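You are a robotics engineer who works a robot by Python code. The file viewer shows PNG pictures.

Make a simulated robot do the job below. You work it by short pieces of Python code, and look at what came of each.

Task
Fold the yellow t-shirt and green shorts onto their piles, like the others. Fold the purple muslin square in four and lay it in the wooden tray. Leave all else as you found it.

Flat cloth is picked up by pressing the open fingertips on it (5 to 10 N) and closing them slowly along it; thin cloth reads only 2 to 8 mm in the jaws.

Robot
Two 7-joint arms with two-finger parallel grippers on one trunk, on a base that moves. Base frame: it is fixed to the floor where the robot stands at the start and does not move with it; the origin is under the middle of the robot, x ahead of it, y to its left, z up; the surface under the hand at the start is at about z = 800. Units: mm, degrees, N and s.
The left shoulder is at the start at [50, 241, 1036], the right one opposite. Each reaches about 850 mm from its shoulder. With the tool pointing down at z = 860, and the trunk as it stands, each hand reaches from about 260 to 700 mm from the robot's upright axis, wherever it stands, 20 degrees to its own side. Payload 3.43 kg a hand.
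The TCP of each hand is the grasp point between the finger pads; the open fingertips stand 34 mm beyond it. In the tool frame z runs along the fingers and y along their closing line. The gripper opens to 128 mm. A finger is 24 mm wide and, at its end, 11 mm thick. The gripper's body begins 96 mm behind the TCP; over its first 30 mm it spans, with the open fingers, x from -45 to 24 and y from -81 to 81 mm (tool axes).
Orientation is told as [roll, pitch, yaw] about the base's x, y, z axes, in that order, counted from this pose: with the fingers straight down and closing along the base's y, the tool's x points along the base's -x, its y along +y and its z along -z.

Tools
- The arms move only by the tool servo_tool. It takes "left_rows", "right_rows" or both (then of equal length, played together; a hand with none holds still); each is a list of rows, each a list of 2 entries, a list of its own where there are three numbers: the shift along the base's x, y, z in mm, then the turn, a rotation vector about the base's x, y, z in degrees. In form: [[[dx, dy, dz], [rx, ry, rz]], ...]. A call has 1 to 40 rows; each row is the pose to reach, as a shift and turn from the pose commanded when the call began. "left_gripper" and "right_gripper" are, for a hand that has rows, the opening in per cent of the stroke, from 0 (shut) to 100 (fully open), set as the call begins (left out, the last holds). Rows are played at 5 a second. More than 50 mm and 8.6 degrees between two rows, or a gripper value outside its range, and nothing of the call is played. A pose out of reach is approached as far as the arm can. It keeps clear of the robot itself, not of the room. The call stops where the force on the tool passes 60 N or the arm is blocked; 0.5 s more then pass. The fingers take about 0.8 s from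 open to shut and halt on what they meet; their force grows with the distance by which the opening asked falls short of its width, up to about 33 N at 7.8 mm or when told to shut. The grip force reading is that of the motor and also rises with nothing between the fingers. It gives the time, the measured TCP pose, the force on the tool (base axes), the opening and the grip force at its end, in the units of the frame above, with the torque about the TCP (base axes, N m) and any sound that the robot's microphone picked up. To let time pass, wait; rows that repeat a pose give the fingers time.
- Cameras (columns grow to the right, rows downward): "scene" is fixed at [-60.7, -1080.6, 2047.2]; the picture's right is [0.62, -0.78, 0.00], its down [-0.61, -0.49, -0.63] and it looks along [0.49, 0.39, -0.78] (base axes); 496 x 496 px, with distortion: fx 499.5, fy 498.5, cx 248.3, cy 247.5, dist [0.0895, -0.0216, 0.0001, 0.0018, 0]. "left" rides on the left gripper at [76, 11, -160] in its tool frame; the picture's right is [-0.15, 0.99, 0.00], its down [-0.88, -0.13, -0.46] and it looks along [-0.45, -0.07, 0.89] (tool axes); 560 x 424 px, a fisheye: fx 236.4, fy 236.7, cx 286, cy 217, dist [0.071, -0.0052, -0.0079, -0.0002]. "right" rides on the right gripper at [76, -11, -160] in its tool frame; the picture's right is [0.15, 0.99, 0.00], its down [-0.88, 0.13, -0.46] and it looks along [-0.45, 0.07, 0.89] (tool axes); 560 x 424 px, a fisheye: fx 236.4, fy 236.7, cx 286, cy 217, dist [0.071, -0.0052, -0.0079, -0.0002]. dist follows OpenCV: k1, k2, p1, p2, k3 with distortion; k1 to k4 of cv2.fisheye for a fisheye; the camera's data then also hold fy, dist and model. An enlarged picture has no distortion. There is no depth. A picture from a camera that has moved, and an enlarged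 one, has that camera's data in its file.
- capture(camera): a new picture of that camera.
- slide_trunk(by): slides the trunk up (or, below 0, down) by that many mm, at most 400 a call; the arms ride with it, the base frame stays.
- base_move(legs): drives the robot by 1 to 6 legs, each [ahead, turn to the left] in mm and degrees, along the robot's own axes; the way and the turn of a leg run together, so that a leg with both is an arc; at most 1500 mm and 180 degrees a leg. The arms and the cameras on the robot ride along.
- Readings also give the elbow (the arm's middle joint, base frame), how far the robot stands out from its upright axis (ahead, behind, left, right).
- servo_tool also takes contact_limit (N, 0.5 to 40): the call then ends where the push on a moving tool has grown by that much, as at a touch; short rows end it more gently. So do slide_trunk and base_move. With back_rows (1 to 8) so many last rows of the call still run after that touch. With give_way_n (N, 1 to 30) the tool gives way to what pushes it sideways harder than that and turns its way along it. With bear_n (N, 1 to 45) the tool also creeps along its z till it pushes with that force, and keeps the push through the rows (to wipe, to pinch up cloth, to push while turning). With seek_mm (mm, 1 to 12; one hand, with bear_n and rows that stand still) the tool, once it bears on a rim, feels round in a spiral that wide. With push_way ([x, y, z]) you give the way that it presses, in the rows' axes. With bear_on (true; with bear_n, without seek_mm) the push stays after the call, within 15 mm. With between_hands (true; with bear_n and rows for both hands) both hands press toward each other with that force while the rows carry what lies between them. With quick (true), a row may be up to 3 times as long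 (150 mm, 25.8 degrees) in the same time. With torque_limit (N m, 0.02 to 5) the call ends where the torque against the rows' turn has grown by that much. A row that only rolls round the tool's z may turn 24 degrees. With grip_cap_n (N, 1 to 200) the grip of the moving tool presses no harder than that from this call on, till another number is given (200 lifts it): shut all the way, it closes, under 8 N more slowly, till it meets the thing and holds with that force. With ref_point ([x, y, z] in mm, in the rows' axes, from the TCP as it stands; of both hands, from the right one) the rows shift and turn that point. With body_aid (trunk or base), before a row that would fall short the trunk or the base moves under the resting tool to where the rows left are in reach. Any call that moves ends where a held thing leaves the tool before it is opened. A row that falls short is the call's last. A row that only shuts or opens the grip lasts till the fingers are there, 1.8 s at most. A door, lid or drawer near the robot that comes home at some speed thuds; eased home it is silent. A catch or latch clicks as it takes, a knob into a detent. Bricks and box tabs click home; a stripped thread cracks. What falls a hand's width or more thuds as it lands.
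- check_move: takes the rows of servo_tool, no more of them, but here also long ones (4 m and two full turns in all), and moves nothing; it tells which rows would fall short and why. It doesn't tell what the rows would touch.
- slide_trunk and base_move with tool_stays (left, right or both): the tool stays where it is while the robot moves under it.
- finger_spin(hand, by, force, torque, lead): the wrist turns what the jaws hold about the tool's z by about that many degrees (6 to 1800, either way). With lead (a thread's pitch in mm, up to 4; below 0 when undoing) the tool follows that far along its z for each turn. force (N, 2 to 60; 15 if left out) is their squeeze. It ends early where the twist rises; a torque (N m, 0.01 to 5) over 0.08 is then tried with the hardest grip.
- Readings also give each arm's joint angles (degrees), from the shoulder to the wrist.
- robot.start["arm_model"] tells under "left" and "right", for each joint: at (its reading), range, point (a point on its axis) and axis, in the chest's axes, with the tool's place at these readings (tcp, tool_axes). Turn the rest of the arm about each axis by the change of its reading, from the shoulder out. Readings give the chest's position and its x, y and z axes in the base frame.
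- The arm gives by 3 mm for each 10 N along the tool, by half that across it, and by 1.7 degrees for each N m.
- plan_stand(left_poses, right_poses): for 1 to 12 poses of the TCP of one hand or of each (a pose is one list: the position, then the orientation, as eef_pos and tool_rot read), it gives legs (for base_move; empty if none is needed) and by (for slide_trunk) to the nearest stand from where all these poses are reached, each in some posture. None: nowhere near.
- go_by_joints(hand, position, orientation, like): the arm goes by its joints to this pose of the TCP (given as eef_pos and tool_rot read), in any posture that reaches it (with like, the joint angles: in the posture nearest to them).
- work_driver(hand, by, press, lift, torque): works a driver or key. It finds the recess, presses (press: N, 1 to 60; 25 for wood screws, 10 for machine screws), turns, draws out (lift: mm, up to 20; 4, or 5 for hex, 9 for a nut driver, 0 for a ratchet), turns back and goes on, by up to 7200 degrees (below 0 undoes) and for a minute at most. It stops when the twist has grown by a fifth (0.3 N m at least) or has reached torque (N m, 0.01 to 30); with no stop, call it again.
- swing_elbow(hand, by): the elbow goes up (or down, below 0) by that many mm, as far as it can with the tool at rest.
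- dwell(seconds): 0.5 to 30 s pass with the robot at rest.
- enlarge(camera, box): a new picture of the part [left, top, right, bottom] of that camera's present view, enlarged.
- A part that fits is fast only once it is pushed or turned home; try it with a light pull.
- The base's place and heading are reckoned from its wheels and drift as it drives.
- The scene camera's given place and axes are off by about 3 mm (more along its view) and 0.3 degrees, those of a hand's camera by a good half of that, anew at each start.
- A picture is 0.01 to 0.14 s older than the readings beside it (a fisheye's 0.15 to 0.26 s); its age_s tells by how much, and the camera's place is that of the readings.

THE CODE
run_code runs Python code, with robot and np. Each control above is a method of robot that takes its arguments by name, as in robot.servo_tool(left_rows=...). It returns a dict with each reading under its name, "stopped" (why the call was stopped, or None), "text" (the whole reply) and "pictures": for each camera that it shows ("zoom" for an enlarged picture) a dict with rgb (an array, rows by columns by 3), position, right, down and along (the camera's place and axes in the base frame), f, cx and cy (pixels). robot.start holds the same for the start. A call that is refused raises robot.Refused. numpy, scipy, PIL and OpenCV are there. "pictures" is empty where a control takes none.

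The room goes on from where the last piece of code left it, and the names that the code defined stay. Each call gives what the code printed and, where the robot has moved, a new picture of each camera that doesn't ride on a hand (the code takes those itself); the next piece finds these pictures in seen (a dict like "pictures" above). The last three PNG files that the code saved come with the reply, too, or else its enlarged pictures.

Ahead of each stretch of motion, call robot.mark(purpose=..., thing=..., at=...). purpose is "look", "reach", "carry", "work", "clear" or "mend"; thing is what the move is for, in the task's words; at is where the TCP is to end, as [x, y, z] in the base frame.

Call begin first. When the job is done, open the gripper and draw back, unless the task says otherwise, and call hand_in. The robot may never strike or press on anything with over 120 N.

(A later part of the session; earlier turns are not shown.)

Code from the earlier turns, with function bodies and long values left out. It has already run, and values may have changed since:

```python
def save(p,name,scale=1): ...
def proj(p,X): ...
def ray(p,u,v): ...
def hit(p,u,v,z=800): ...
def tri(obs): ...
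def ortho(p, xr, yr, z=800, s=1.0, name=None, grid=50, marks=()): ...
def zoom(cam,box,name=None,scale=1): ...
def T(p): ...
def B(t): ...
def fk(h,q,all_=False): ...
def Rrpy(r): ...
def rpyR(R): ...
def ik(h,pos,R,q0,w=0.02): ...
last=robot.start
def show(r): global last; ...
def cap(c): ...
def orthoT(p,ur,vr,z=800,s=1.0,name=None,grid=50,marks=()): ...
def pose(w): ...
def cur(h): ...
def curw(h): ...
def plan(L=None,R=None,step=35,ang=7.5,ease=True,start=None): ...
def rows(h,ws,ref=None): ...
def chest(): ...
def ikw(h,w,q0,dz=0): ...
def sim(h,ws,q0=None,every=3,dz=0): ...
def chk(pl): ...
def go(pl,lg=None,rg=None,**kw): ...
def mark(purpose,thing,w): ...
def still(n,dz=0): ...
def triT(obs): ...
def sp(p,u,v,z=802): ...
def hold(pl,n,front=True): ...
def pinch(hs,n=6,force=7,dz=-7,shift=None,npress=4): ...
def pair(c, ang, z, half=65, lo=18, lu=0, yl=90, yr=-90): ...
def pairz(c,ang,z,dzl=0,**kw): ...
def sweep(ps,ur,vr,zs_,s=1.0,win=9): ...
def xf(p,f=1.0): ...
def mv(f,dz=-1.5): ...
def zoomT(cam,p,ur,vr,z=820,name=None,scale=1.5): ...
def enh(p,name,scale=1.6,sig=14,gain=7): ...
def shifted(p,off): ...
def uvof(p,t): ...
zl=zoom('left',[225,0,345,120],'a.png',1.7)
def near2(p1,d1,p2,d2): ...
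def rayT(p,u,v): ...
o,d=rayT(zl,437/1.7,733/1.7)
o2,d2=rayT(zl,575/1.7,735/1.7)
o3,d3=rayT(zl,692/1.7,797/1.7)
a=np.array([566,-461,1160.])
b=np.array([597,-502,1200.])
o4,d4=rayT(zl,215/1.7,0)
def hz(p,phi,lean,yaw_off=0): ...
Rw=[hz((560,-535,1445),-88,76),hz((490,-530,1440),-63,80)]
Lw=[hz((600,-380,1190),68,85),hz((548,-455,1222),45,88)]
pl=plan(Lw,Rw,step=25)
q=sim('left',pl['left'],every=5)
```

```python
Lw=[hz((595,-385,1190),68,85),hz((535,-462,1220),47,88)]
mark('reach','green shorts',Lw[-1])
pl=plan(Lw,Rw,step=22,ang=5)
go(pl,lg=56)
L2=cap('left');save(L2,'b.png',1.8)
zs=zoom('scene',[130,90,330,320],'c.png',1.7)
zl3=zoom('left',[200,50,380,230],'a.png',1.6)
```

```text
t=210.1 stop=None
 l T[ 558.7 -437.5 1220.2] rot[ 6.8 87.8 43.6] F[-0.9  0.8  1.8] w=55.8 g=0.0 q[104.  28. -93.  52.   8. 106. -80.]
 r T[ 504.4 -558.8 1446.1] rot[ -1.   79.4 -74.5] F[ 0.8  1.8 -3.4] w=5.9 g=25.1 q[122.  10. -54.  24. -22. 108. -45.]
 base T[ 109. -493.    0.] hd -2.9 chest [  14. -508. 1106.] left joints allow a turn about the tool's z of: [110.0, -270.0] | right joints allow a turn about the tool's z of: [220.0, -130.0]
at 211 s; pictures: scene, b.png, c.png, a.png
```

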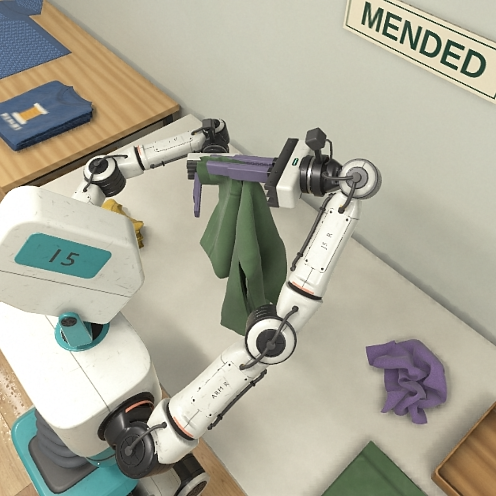

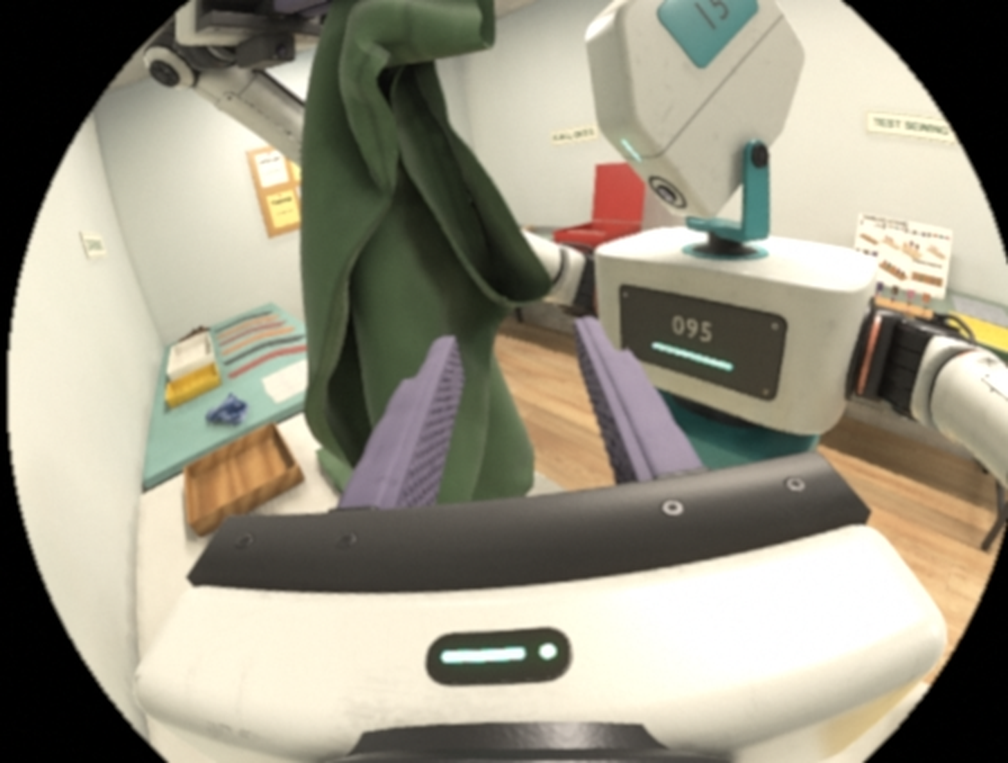

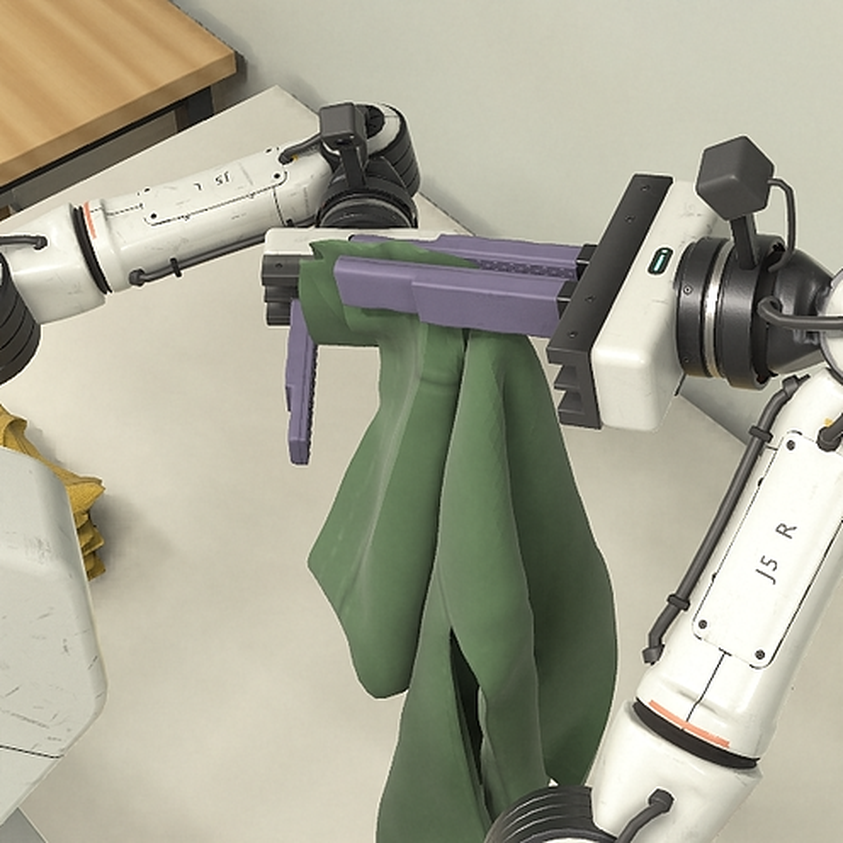

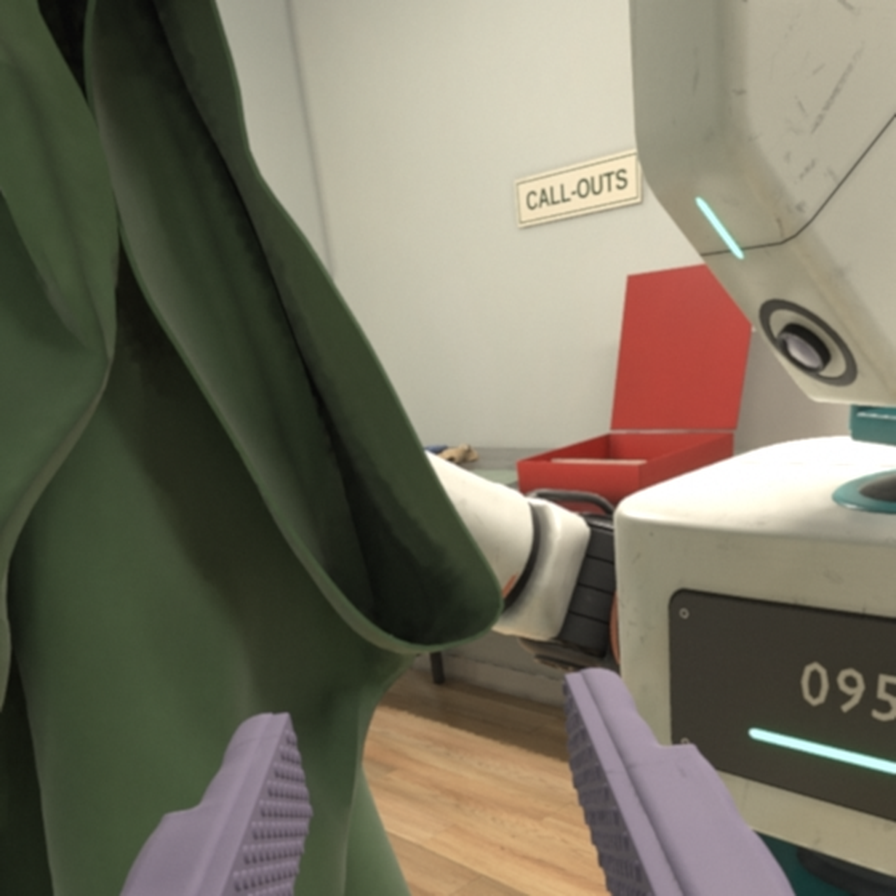

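```python
def ftips(h,w=None):
    p,R=cur(h); w=last[h+'_width'] if w is None else w
    return [T(p+34*R[:,2]+s*(w/2+5.5)*R[:,1]) for s in (1,-1)]
for h,uv in (('left',(298,458)),('right',(337,280))):
    for f in ftips(h): print(h,f.round(),(f-T(hit(zs,uv[0]/1.7,uv[1]/1.7,f[2]))).round())
for off in ([-17,-8,0],[-25,-15,0]):
    print(triT([(shifted(zs,off),308/1.7,563/1.7),(zl3,500/1.6,605/1.6)]),triT([(shifted(zs,off),385/1.7,697/1.7),(zl3,372/1.6,720/1.6)]))
for uv in [(500,605),(420,650),(330,600),(400,400),(230,440)]:
    o,d=rayT(zl3,uv[0]/1.6,uv[1]/1.6); print(uv,[(o+d*t).round().tolist() for t in (240,270,300)])
```

```text
left [ 511. -440. 1219.] [-31. -12.   0.]
left [ 560. -485. 1219.] [ 17. -58.   0.]
right [ 497. -525. 1440.] [-22.  -6.   0.]
right [ 482. -533. 1440.] [-37. -14.   0.]
(array([ 474., -504., 1224.]), array([6.1, 6.1])) (array([ 468., -578., 1173.]), array([5.5, 5.5]))
(array([ 467., -510., 1222.]), array([5.5, 5.5])) (array([ 462., -584., 1170.]), array([4.4, 4.4]))
(500, 605) [[493.0, -476.0, 1235.0], [472.0, -497.0, 1227.0], [452.0, -517.0, 1218.0]]
(420, 650) [[509.0, -489.0, 1228.0], [491.0, -510.0, 1218.0], [473.0, -532.0, 1209.0]]
(330, 600) [[522.0, -504.0, 1242.0], [505.0, -527.0, 1235.0], [489.0, -551.0, 1227.0]]
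(400, 400) [[499.0, -494.0, 1282.0], [480.0, -517.0, 1280.0], [460.0, -540.0, 1277.0]]
(230, 440) [[531.0, -518.0, 1280.0], [515.0, -543.0, 1277.0], [500.0, -568.0, 1274.0]]
at 211 s; pictures: none, as the robot has not moved
```

```python
OFF=np.array([-31,-12,0.])
Lw=[hz((505,-486,1227),56,88,15),hz((468,-550,1228),58,88,17)]
mark('reach','green shorts',Lw[-1])
pl=plan(Lw,step=18); chk(pl)
go(pl,lg=64)
L2=cap('left');zl3=zoom('left',[200,90,380,270],'a.png',1.5)
zs=zoom('scene',[170,130,290,280],'c.png',1.5)
```

```text
check 8 every row is in reach
t=213.2 stop=None
 l T[ 485.8 -521.8 1229.8] rot[ 83.6  73.3 131.2] F[-0.5  0.2  0.7] w=63.6 g=0.1 q[110.  38. -96.  87.  11.  70. -65.]
 r T[ 504.7 -559.1 1446.1] rot[ -0.9  79.5 -74.5] F[-0.4  1.2 -3.6] w=5.9 g=25.0 q[122.  10. -54.  24. -22. 108. -45.]
 base T[ 109. -493.    0.] hd -2.9 chest [  14. -508. 1106.] left joints allow a turn about the tool's z of: [160.0, -260.0]
at 214 s; pictures: scene, a.png, c.png
```

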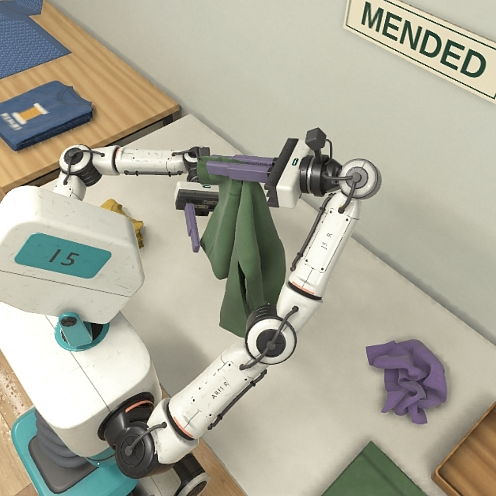

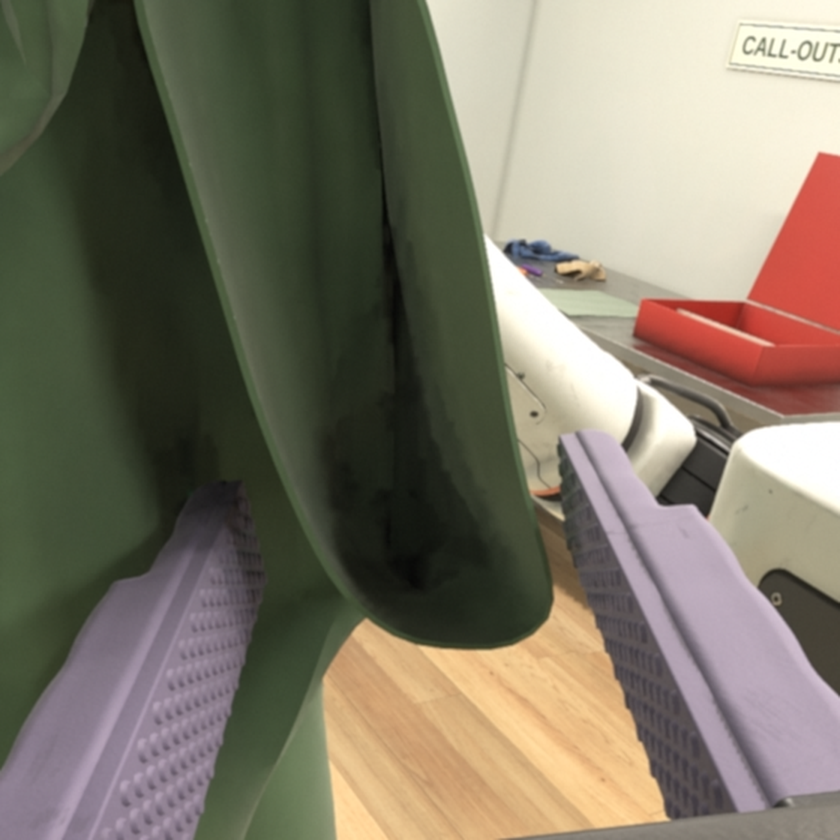

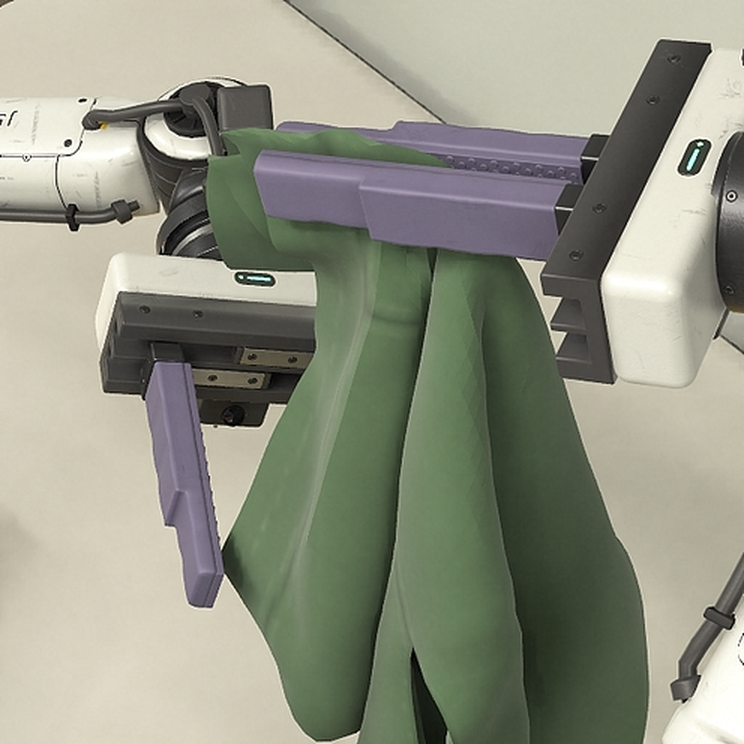

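```python
pl=hold(plan([hz((465,-555,1228),58,88,17)],step=18),4,front=False)
go(pl,lg=0)
L2=cap('left');zl3=zoom('left',[200,90,380,270],'a.png',1.5); save(L2,'b.png',1.6)
```

```text
t=216.5 stop=None
 l T[ 483.4 -525.2 1229.2] rot[ 83.7  72.8 132.1] F[-1.5 -0.1  2.5] w=3.1 g=33.5 q[111.  38. -96.  89.  11.  68. -64.]
 r T[ 504.7 -559.  1446.1] rot[ -0.9  79.4 -74.5] F[ 0.3  1.  -3. ] w=5.9 g=25.9 q[122.  10. -54.  24. -22. 108. -45.]
 base T[ 109. -493.    0.] hd -2.9 chest [  14. -508. 1106.] left joints allow a turn about the tool's z of: [160.0, -260.0]
at 217 s; pictures: scene, a.png, b.png
```

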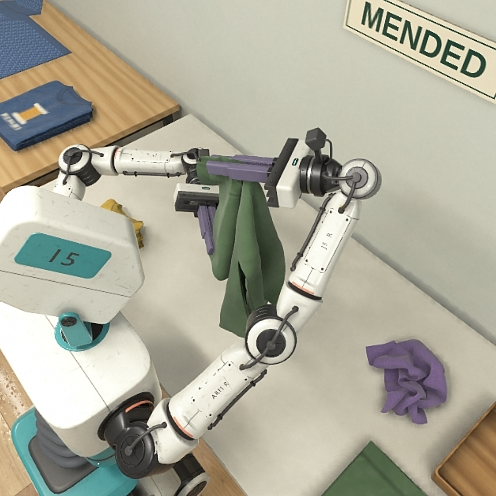

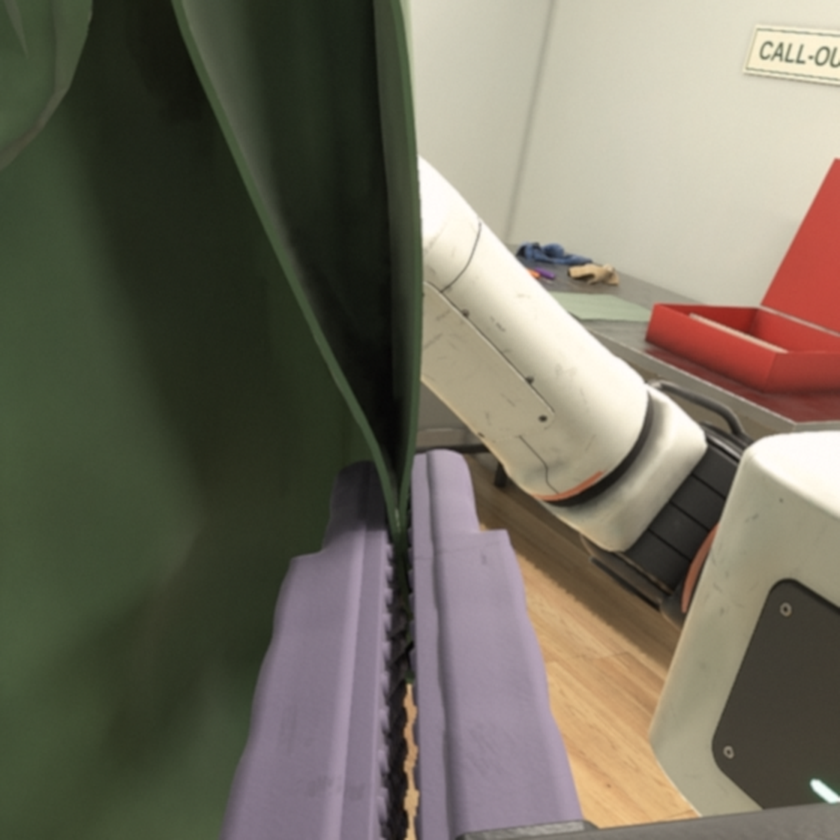

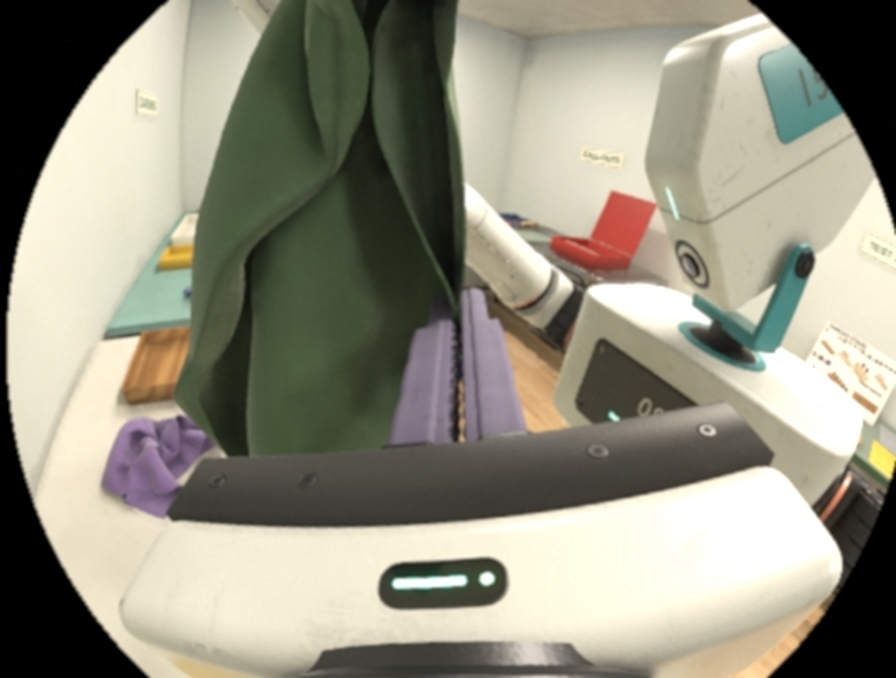

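```python
print(curw('left'),curw('right'))
Lw=[[500,-470,1290,82,15,72],[560,-420,1370,90,-30,48],[630,-420,1440,90,-62,22]]
Rw=[hz((510,-570,1430),-75,78),hz((550,-615,1420),-90,76),hz((600,-635,1425),-108,74)]
mark('carry','green shorts',[700,-430,1495,90,-80,8])
pl=plan(Lw,Rw,step=28,ang=7); chk(pl); q1=sim('left',pl['left'],every=5); q2=sim('right',pl['right'],every=5)
print([round(np.linalg.norm(a[:3]-b[:3])) for a,b in zip(pl['left'],pl['right'])])
Lw2=[[660,-424,1465,90,-70,16],[690,-430,1490,90,-78,10],[700,-430,1495,90,-80,8]]
Rw2=[hz((590,-700,1400),-125,76),hz((590,-640,1230),-155,82),hz((600,-500,1110),-175,85)]
pl2=plan(Lw2,Rw2,step=35,start={'left':pl['left'][-1],'right':pl['right'][-1]}); sim('left',pl2['left'],q1,every=5); sim('right',pl2['right'],q2,every=4)
```

```text
[ 465.6065679  -554.18044386 1228.09672315   75.52257659   46.15766753   75.08802312] [ 489.65362733 -529.11791439 1439.84642566  -63.45280083   35.69586253  -70.92513986]
check 18 every row is in reach
l 0 [ 469 -543 1235   76   43   75] q [113  40 -96  89  10  68 -63] e0.0 elb [ 406  -86 1201] wr [ 602 -308 1253]
l 5 [ 511 -456 1306   84    6   70] q [ 136   51 -100   86   -9   69  -50] e0.0 elb [ 327  -39 1255] wr [ 532 -203 1400]
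l 10 [ 554 -420 1363   90  -27   50] q [ 156   44 -106   79  -32   72  -41] e0.0 elb [ 279  -63 1319] wr [ 449 -220 1511]
l 15 [ 611 -420 1422   90  -54   29] q [ 166   31 -113   76  -54   66  -39] e0.0 elb [ 248 -121 1372] wr [ 401 -308 1550]
l 17 [ 630 -420 1440   90  -62   22] q [ 168   26 -116   75  -61   63  -38] e0.0 elb [ 242 -142 1384] wr [ 398 -338 1551]
r 0 [ 492 -534 1439  -65   34  -72] q [122  12 -55  27 -22 107 -44] e0.0 elb [ 394 -802 1277] wr [ 605 -774 1489]
r 5 [ 517 -580 1427  -78   16  -76] q [120  25 -57  43 -27  98 -40] e0.0 elb [ 380 -871 1258] wr [ 572 -838 1487]
r 10 [ 546 -612 1420  -89    2  -76] q [120  32 -59  47 -31  93 -37] e0.0 elb [ 364 -901 1253] wr [ 553 -874 1485]
r 15 [ 586 -631 1423 -103  -17  -72] q [124  36 -63  51 -39  86 -32] e0.0 elb [ 347 -918 1258] wr [ 528 -885 1496]
r 17 [ 600 -635 1425 -108  -23  -70] q [125  37 -65  53 -42  83 -29] e0.0 elb [ 342 -922 1260] wr [ 520 -882 1499]
[205, 190, 179, 174, 172, 174, 178, 184, 191, 196, 200, 202, 204, 207, 210, 213, 216, 218]
l 0 [ 637 -421 1445   90  -64   21] q [ 168   25 -117   74  -62   63  -38] e0.0 elb [ 242 -148 1386] wr [ 400 -344 1551]
l 5 [ 680 -428 1483   90  -76   12] q [ 167   17 -122   69  -73   56  -35] e0.0 elb [ 248 -191 1398] wr [ 421 -387 1546]
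l 10 [ 696 -430 1493   90  -79    9] q [ 166   14 -124   68  -76   54  -34] e0.0 elb [ 252 -205 1399] wr [ 432 -400 1541]
l 14 [ 700 -430 1495   90  -80    8] q [ 166   13 -124   67  -77   54  -34] e0.0 elb [ 254 -209 1400] wr [ 435 -404 1540]
r 0 [ 597 -654 1424 -111  -27  -69] q [125  41 -65  58 -43  81 -27] e0.0 elb [ 330 -939 1254] wr [ 503 -896 1497]
r 4 [ 590 -686 1341 -138  -58  -52] q [125  66 -73 105 -68  53   9] e0.0 elb [  241 -1022  1191] wr [ 393 -862 1396]
r 8 [ 590 -635 1222 -156  -75  -33] q [ 117   65  -79  138 -126   56   68] e0.0 elb [  260 -1019  1177] wr [ 345 -742 1258]
r 9 [ 591 -614 1197 -161  -78  -28] q [ 115   57  -81  142 -138   66   80] e1.0 elb [ 296 -998 1185] wr [ 340 -705 1231]
r 10 [ 593 -591 1175 -164  -80  -23] q [ 115   47  -87  142 -145   77   89] e6.3 elb [ 336 -963 1203] wr [ 340 -663 1210]
r 12 [ 597 -539 1136 -171  -83  -14] q [ 111   26  -93  139 -156   97  101] e0.0 elb [ 404 -871 1209] wr [ 332 -584 1162]
r 14 [ 600 -500 1110 -175  -85   -7] q [ 108   12  -97  131 -158  107  106] e0.0 elb [ 432 -799 1200] wr [ 332 -524 1134]
at 217 s; pictures: scene
```

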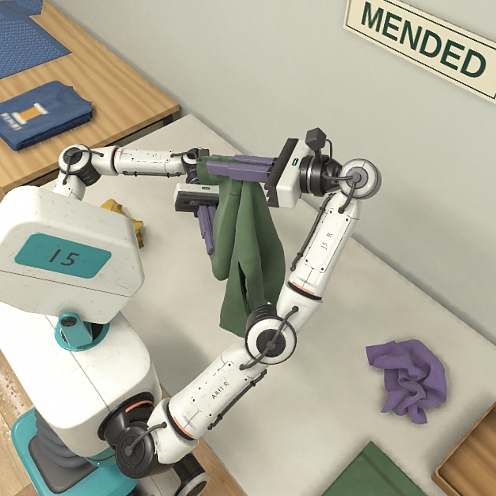

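```python
Lw=[[500,-470,1290,82,15,72],[565,-420,1365,90,-30,48],[660,-420,1425,90,-60,22]]
Rw=[hz((510,-570,1430),-75,78),hz((555,-615,1420),-90,76),hz((630,-635,1420),-112,74)]
mark('carry','green shorts',[780,-430,1490,90,-73,5])
pl=plan(Lw,Rw,step=28,ang=7); chk(pl)
r=go(pl)
Lw2=[[700,-424,1455,90,-66,15],[760,-430,1485,90,-72,7],[780,-430,1490,90,-73,5]]
Rw2=[hz((615,-700,1410),-120,76),hz((635,-680,1260),-135,82),hz((665,-560,1150),-145,85)]
if not r['stopped']:
    pl2=hold(plan(Lw2,Rw2,step=32),3); chk(pl2); go(pl2,rg=60)
R2=cap('right');save(R2,'b.png',1.8)
zs=zoom('scene',[180,60,400,330],'c.png',1.7)
L2=cap('left');save(L2,'a.png',1.4)
```

```text
check 18 every row is in reach
t=220.9 stop=None
 l T[ 628.2 -416.3 1439.8] rot[-62.3  18.1  67.9] F[ -6.1 -14.1  -5. ] w=3.1 g=33.0 q[ 156.   27. -102.   72.  -71.   70.  -37.]
 r T[ 616.7 -657.7 1430.6] rot[   0.9   75.  -120.9] F[ 4.7 14.5 -1. ] w=5.9 g=24.7 q[125.  36. -69.  53. -42.  78. -30.]
 base T[ 109. -493.    0.] hd -2.9 chest [  14. -508. 1106.] left joints allow a turn about the tool's z of: [130.0, -210.0] | right joints allow a turn about the tool's z of: [220.0, -150.0]
check 17 every row is in reach
t=227.0 stop=None
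 l T[ 749.3 -421.7 1500.4] rot[-73.6   4.   77.8] F[-0.9 -0.9 -3.8] w=3.1 g=32.6 q[ 146.    0. -107.   27.  -83.   66.  -58.]
 r T[ 638.9 -588.1 1152.4] rot[   1.1   84.3 -154.5] F[ 1.   2.9 -0.2] w=59.7 g=0.1 q[  95.   55.  -81.  126. -148.   37.   68.]
 base T[ 109. -493.    0.] hd -2.9 chest [  14. -508. 1106.] left joints allow a turn about the tool's z of: [110.0, -230.0] | right joints allow a turn about the tool's z of: [180.0, -270.0]
at 228 s; pictures: scene, b.png, c.png, a.png
```

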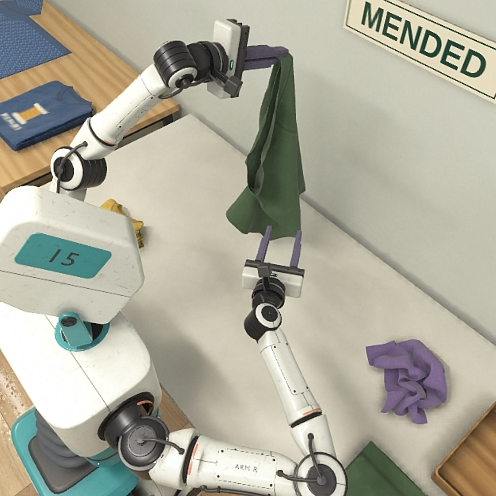

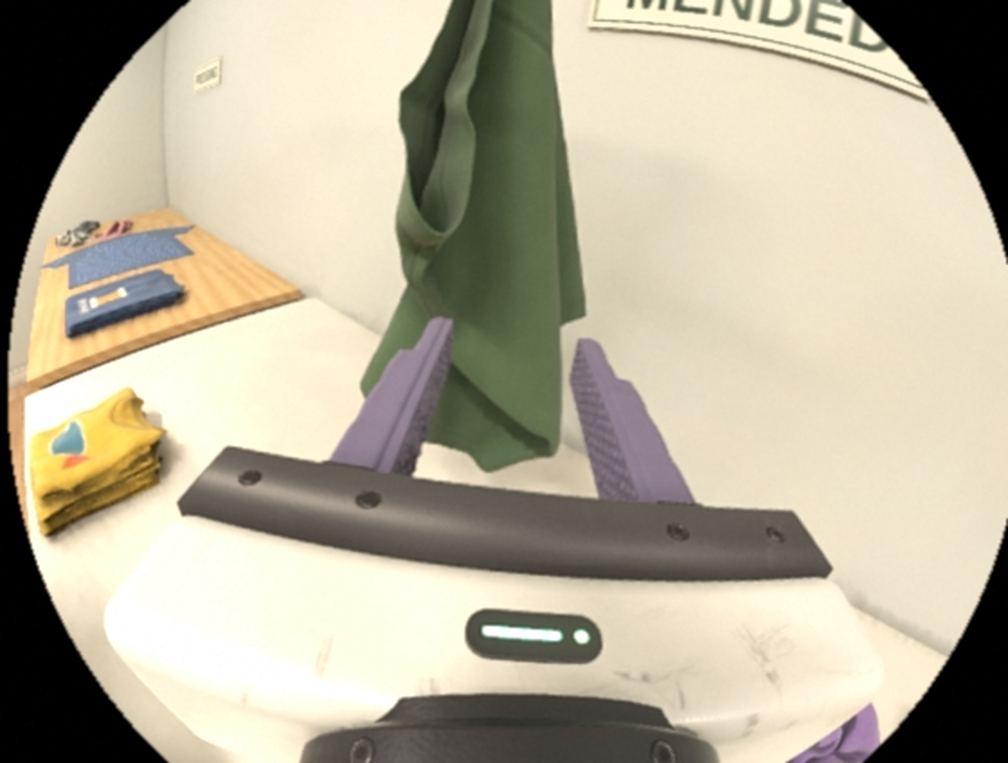

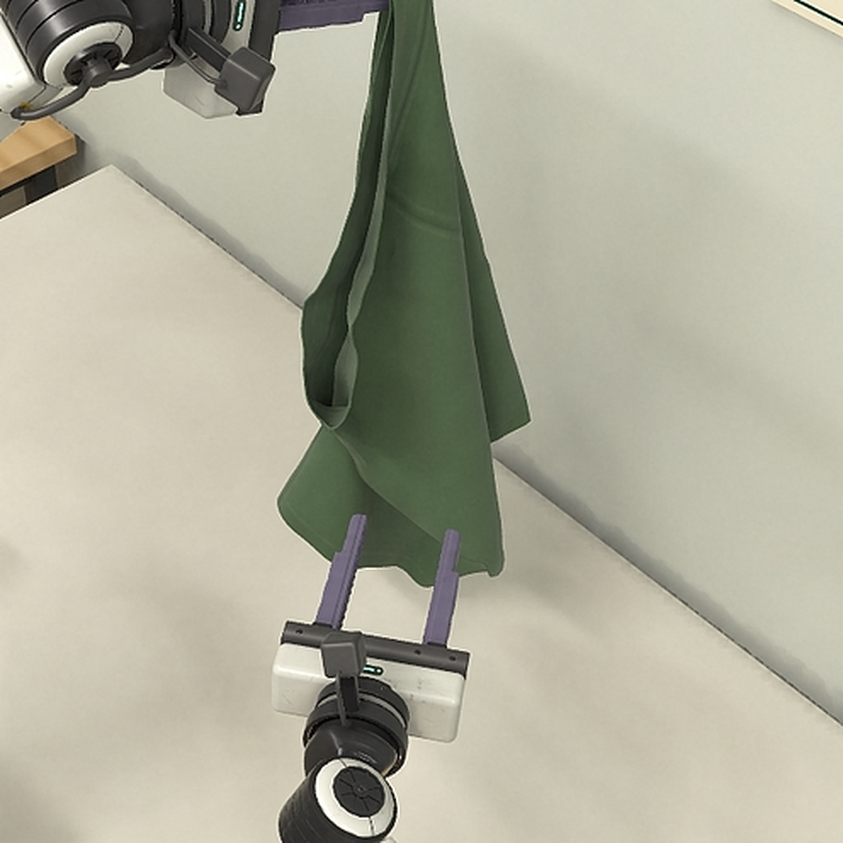

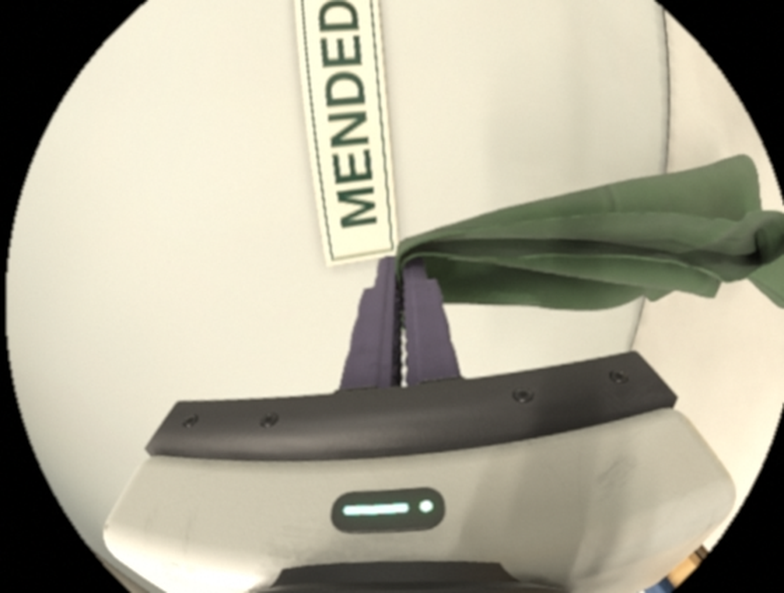

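```python
zr=zoom('right',[190,30,300,170],'a.png',1.6)
zs2=zoom('scene',[215,130,300,215],'c.png',1.6)
for f,uv in zip(ftips('right'),[(358,518),(452,533)]): print(f.round(),(f-T(hit(zs,uv[0]/1.7,uv[1]/1.7,f[2]))).round())
for f,uv in zip(ftips('right')[::-1],[(358,518),(452,533)]): print(f.round(),(f-T(hit(zs,uv[0]/1.7,uv[1]/1.7,f[2]))).round())
ss=shifted(zs,OFF)
print(triT([(ss,333/1.7,428/1.7),(R2,420/1.8,248/1.8)]))
print(triT([(ss,302/1.7,315/1.7),(R2,400/1.8,95/1.8)]))
print(triT([(ss,530/1.7,420/1.7),(R2,585/1.8,315/1.8)]))
print(triT([(ss,500/1.7,572/1.7),(R2,557/1.8,452/1.8)]))
print(triT([(ss,428/1.7,586/1.7),(R2,490/1.8,470/1.8)]))
print(triT([(ss,279/1.7,500/1.7),(R2,361/1.8,386/1.8)]))
```

```text
[ 687. -598. 1149.] [  1. -83.   0.]
[ 647. -540. 1149.] [-83.  32.   0.]
[ 647. -540. 1149.] [-40. -25.   0.]
[ 687. -598. 1149.] [-42. -26.   0.]
(array([ 694., -463., 1170.]), array([5.6, 5.6]))
(array([ 694., -429., 1264.]), array([8., 8.]))
(array([ 870., -513., 1097.]), array([3.8, 3.8]))
(array([ 813., -548.,  977.]), array([0.1, 0.1]))
(array([ 772., -501.,  948.]), array([1.2, 1.2]))
(array([ 698., -391., 1025.]), array([4.5, 4.5]))
at 232 s; pictures: a.png, c.png
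```

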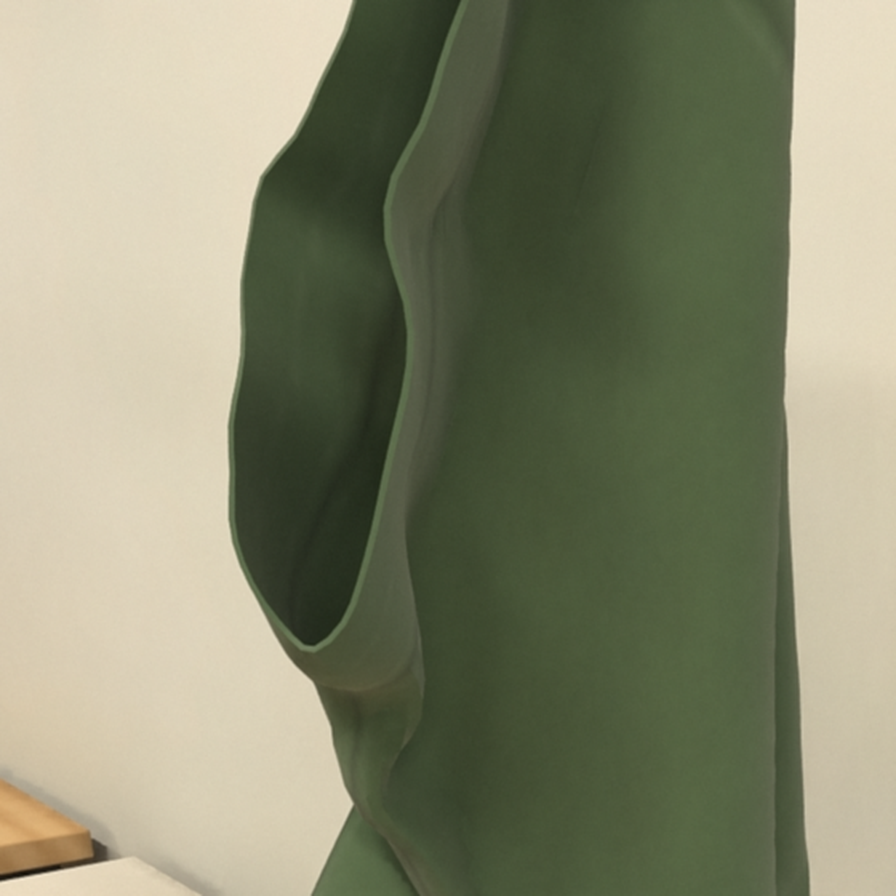

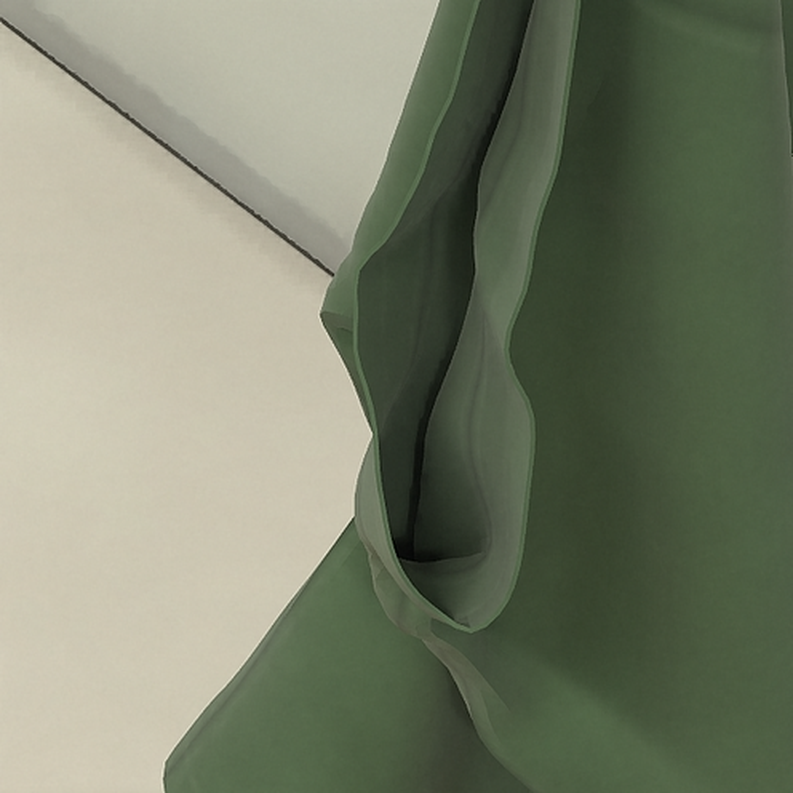

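```python
OFF=np.array([-41,-25,0.])
zs2=zoom('scene',[215,130,300,215],'c.png',1.6)
zr=zoom('right',[190,30,300,170],'a.png',1.6)
```

```text
at 236 s; pictures: c.png, a.png
```

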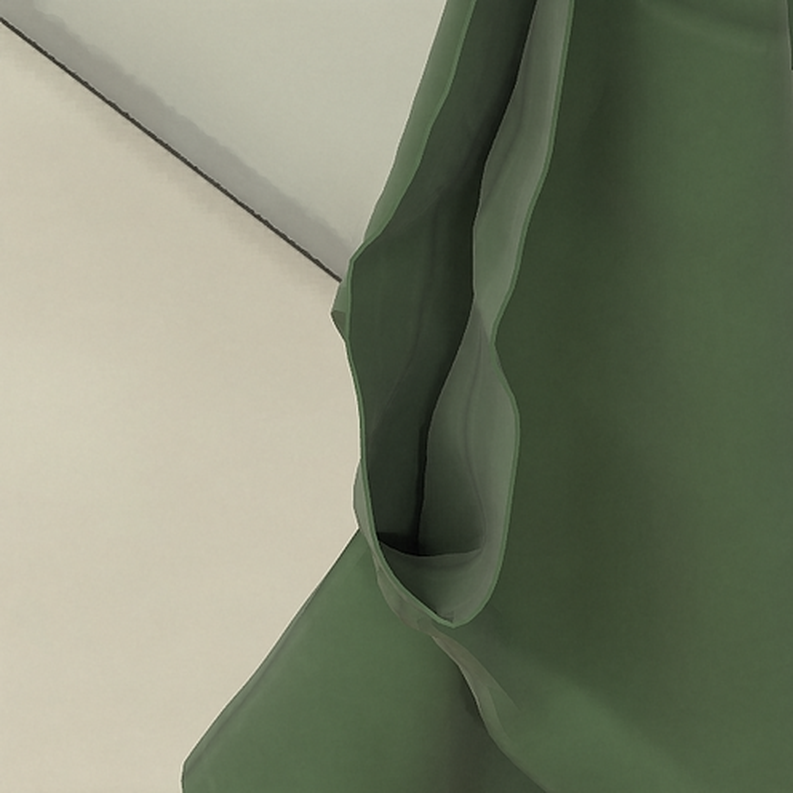

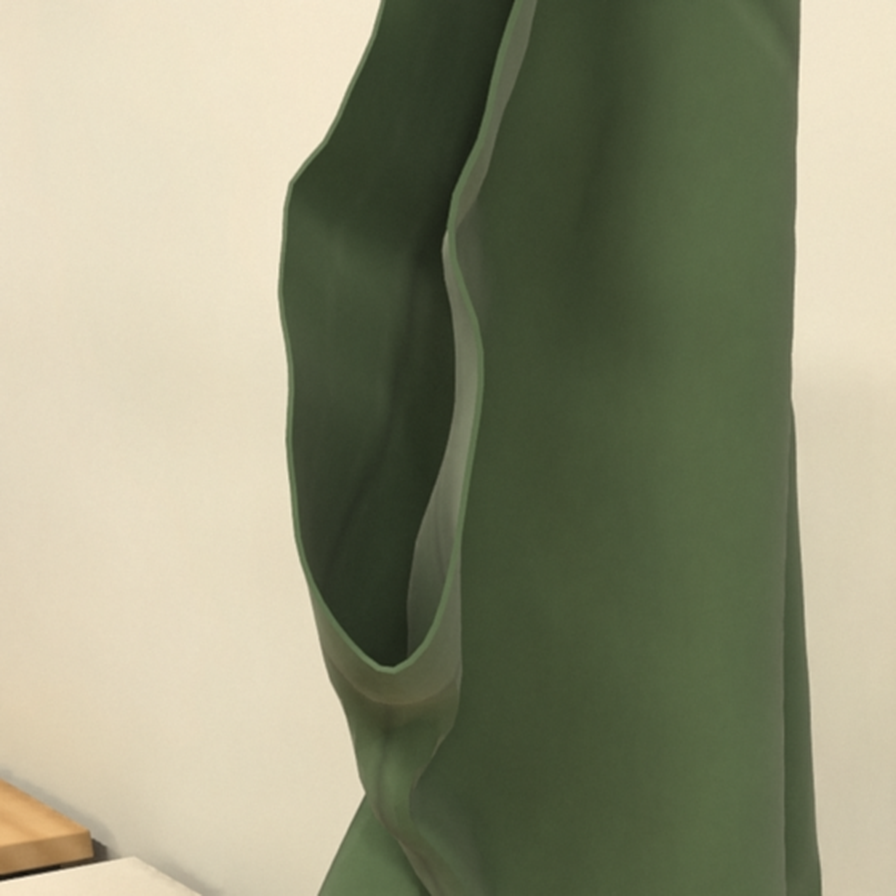

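```python
ss=shifted(zs2,OFF)
e,_=triT([(ss,453/1.6,624/1.6),(zr,390/1.6,668/1.6)]); print(e,_)
b,_=triT([(ss,420/1.6,556/1.6),(zr,395/1.6,703/1.6)]); print(b,_)
print(triT([(ss,352/1.6,260/1.6),(zr,290/1.6,183/1.6)]))
dirn=(b-e)/np.linalg.norm(b-e); print(dirn)
```

```text
[ 671. -485. 1190.] [3.1 3.1]
[ 696. -451. 1173.] [1.4 1.4]
(array([ 688., -432., 1267.]), array([0.7, 0.7]))
[ 0.54948373  0.74729787 -0.37364893]
at 236 s; pictures: none, as the robot has not moved
```

```python
Rw=[hz((650,-522,1205),-130,72),hz((668,-489,1207),-127,68),hz((692,-457,1191),-127,68)]
mark('reach','green shorts',Rw[-1])
pl=plan(R=Rw,step=20); chk(pl)
go(pl,rg=68)
zr=zoom('right',[200,90,380,270],'a.png',1.5)
zs2=zoom('scene',[215,130,300,215],'c.png',1.5)
```

```text
check 10 every row is in reach
t=238.0 stop=None
 l T[ 749.8 -421.4 1500.2] rot[-73.4   4.   77.8] F[-0.2 -0.4 -4.1] w=3.1 g=32.8 q[ 146.   -1. -107.   25.  -82.   67.  -59.]
 r T[ 673.1 -481.4 1203.6] rot[  -1.1   68.  -138.4] F[ 0.5  0.3 -0.5] w=67.9 g=0.1 q[115.  32. -89.  93. -80.  36.  13.]
 base T[ 109. -493.    0.] hd -2.9 chest [  14. -508. 1105.] right joints allow a turn about the tool's z of: [250.0, -180.0]
at 238 s; pictures: scene, a.png, c.png
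```

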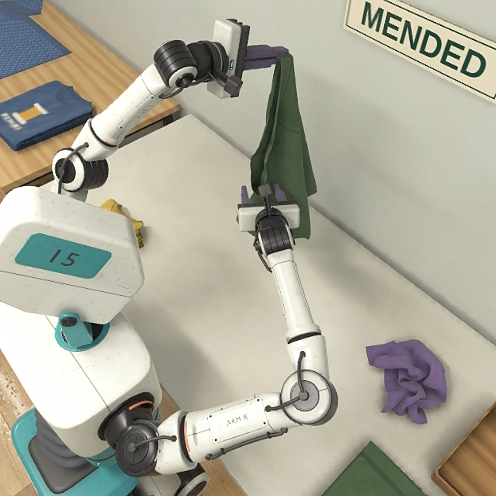

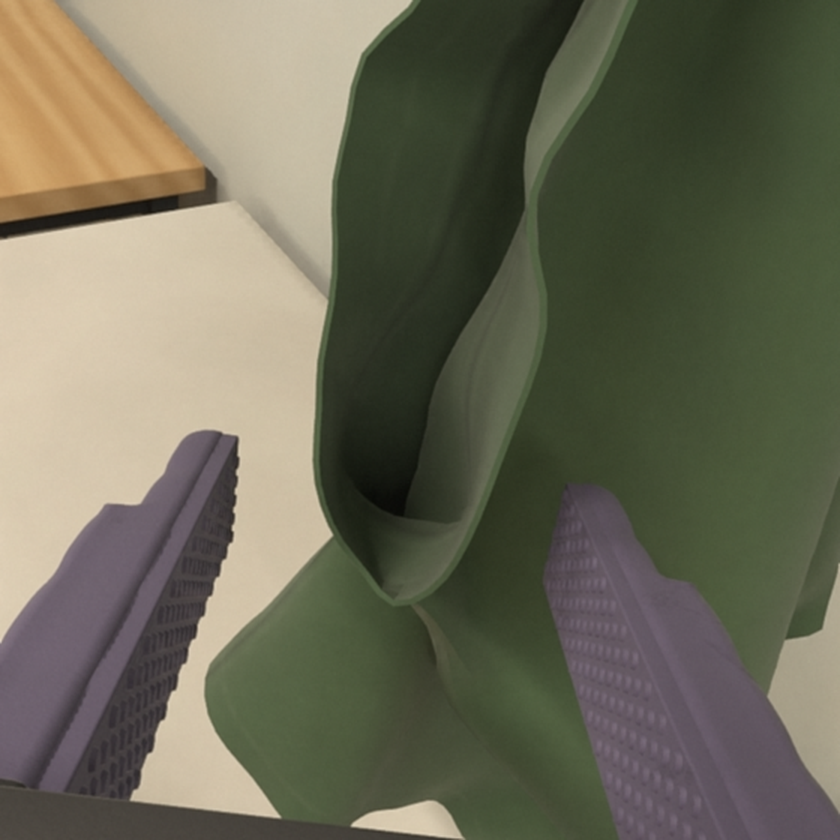

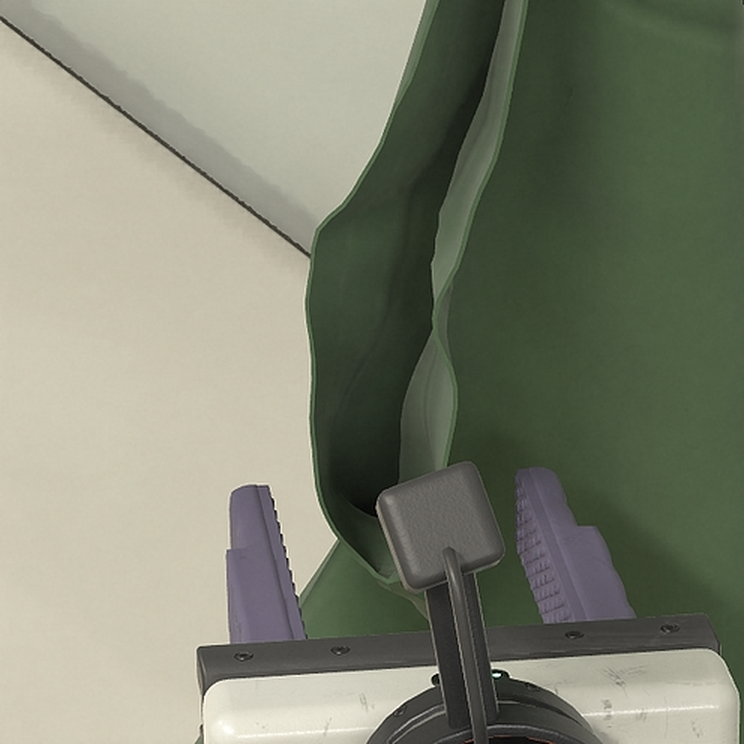

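```python
pl=hold(plan(R=[hz((696,-452,1189),-127,68)],step=18),4,front=False)
go(pl,rg=0)
if last['right_width']>1.5:
    Lw=[[790,-385,1420,90,-68,6],[800,-335,1330,90,-62,6]]
    Rw=[[735,-555,1240,-112,-50,-40],[800,-655,1330,-90,-62,-6]]
    mark('carry','green shorts',Rw[-1])
    pl=plan(Lw,Rw,step=25); chk(pl); print([round(np.linalg.norm(a[:3]-b[:3])) for a,b in zip(pl['left'],pl['right'])])
    go(pl)
    R2=cap('right');save(R2,'b.png',1.5);L2=cap('left');save(L2,'a.png',1.5)
    zs=zoom('scene',[190,90,420,350],'c.png',1.7)
```

```text
t=240.3 stop=None
 l T[ 749.8 -421.5 1500.3] rot[-73.4   4.   77.8] F[ 0.  -0.7 -4.1] w=3.1 g=32.8 q[ 146.   -1. -107.   25.  -82.   67.  -59.]
 r T[ 677.3 -477.3 1201.5] rot[   1.2   67.9 -136.4] F[-0.8  1.2  0.1] w=3.1 g=33.0 q[114.  31. -89.  92. -81.  35.  13.]
 base T[ 109. -493.    0.] hd -2.9 chest [  14. -508. 1105.] right joints allow a turn about the tool's z of: [260.0, -180.0]
check 13 every row is in reach
[305, 288, 273, 262, 255, 253, 255, 262, 271, 284, 297, 313, 320]
t=243.4 stop=None
 l T[ 770.7 -332.  1346.1] rot[-62.3   4.7  76.7] F[-0.3 -0.7 -1.9] w=3.1 g=32.6 q[ 143.   27. -113.   67.  -85.   61.  -46.]
 r T[ 769.5 -658.1 1345.9] rot[ 62.    4.8 -97.5] F[-0.6  2.4 -0.6] w=3.1 g=33.2 q[132.  20. -95.  59. -94.  66. -49.]
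 base T[ 109. -493.    0.] hd -2.9 chest [  14. -508. 1106.] left joints allow a turn about the tool's z of: [120.0, -220.0] | right joints allow a turn about the tool's z of: [220.0, -120.0]
at 244 s; pictures: scene, b.png, a.png, c.png
```

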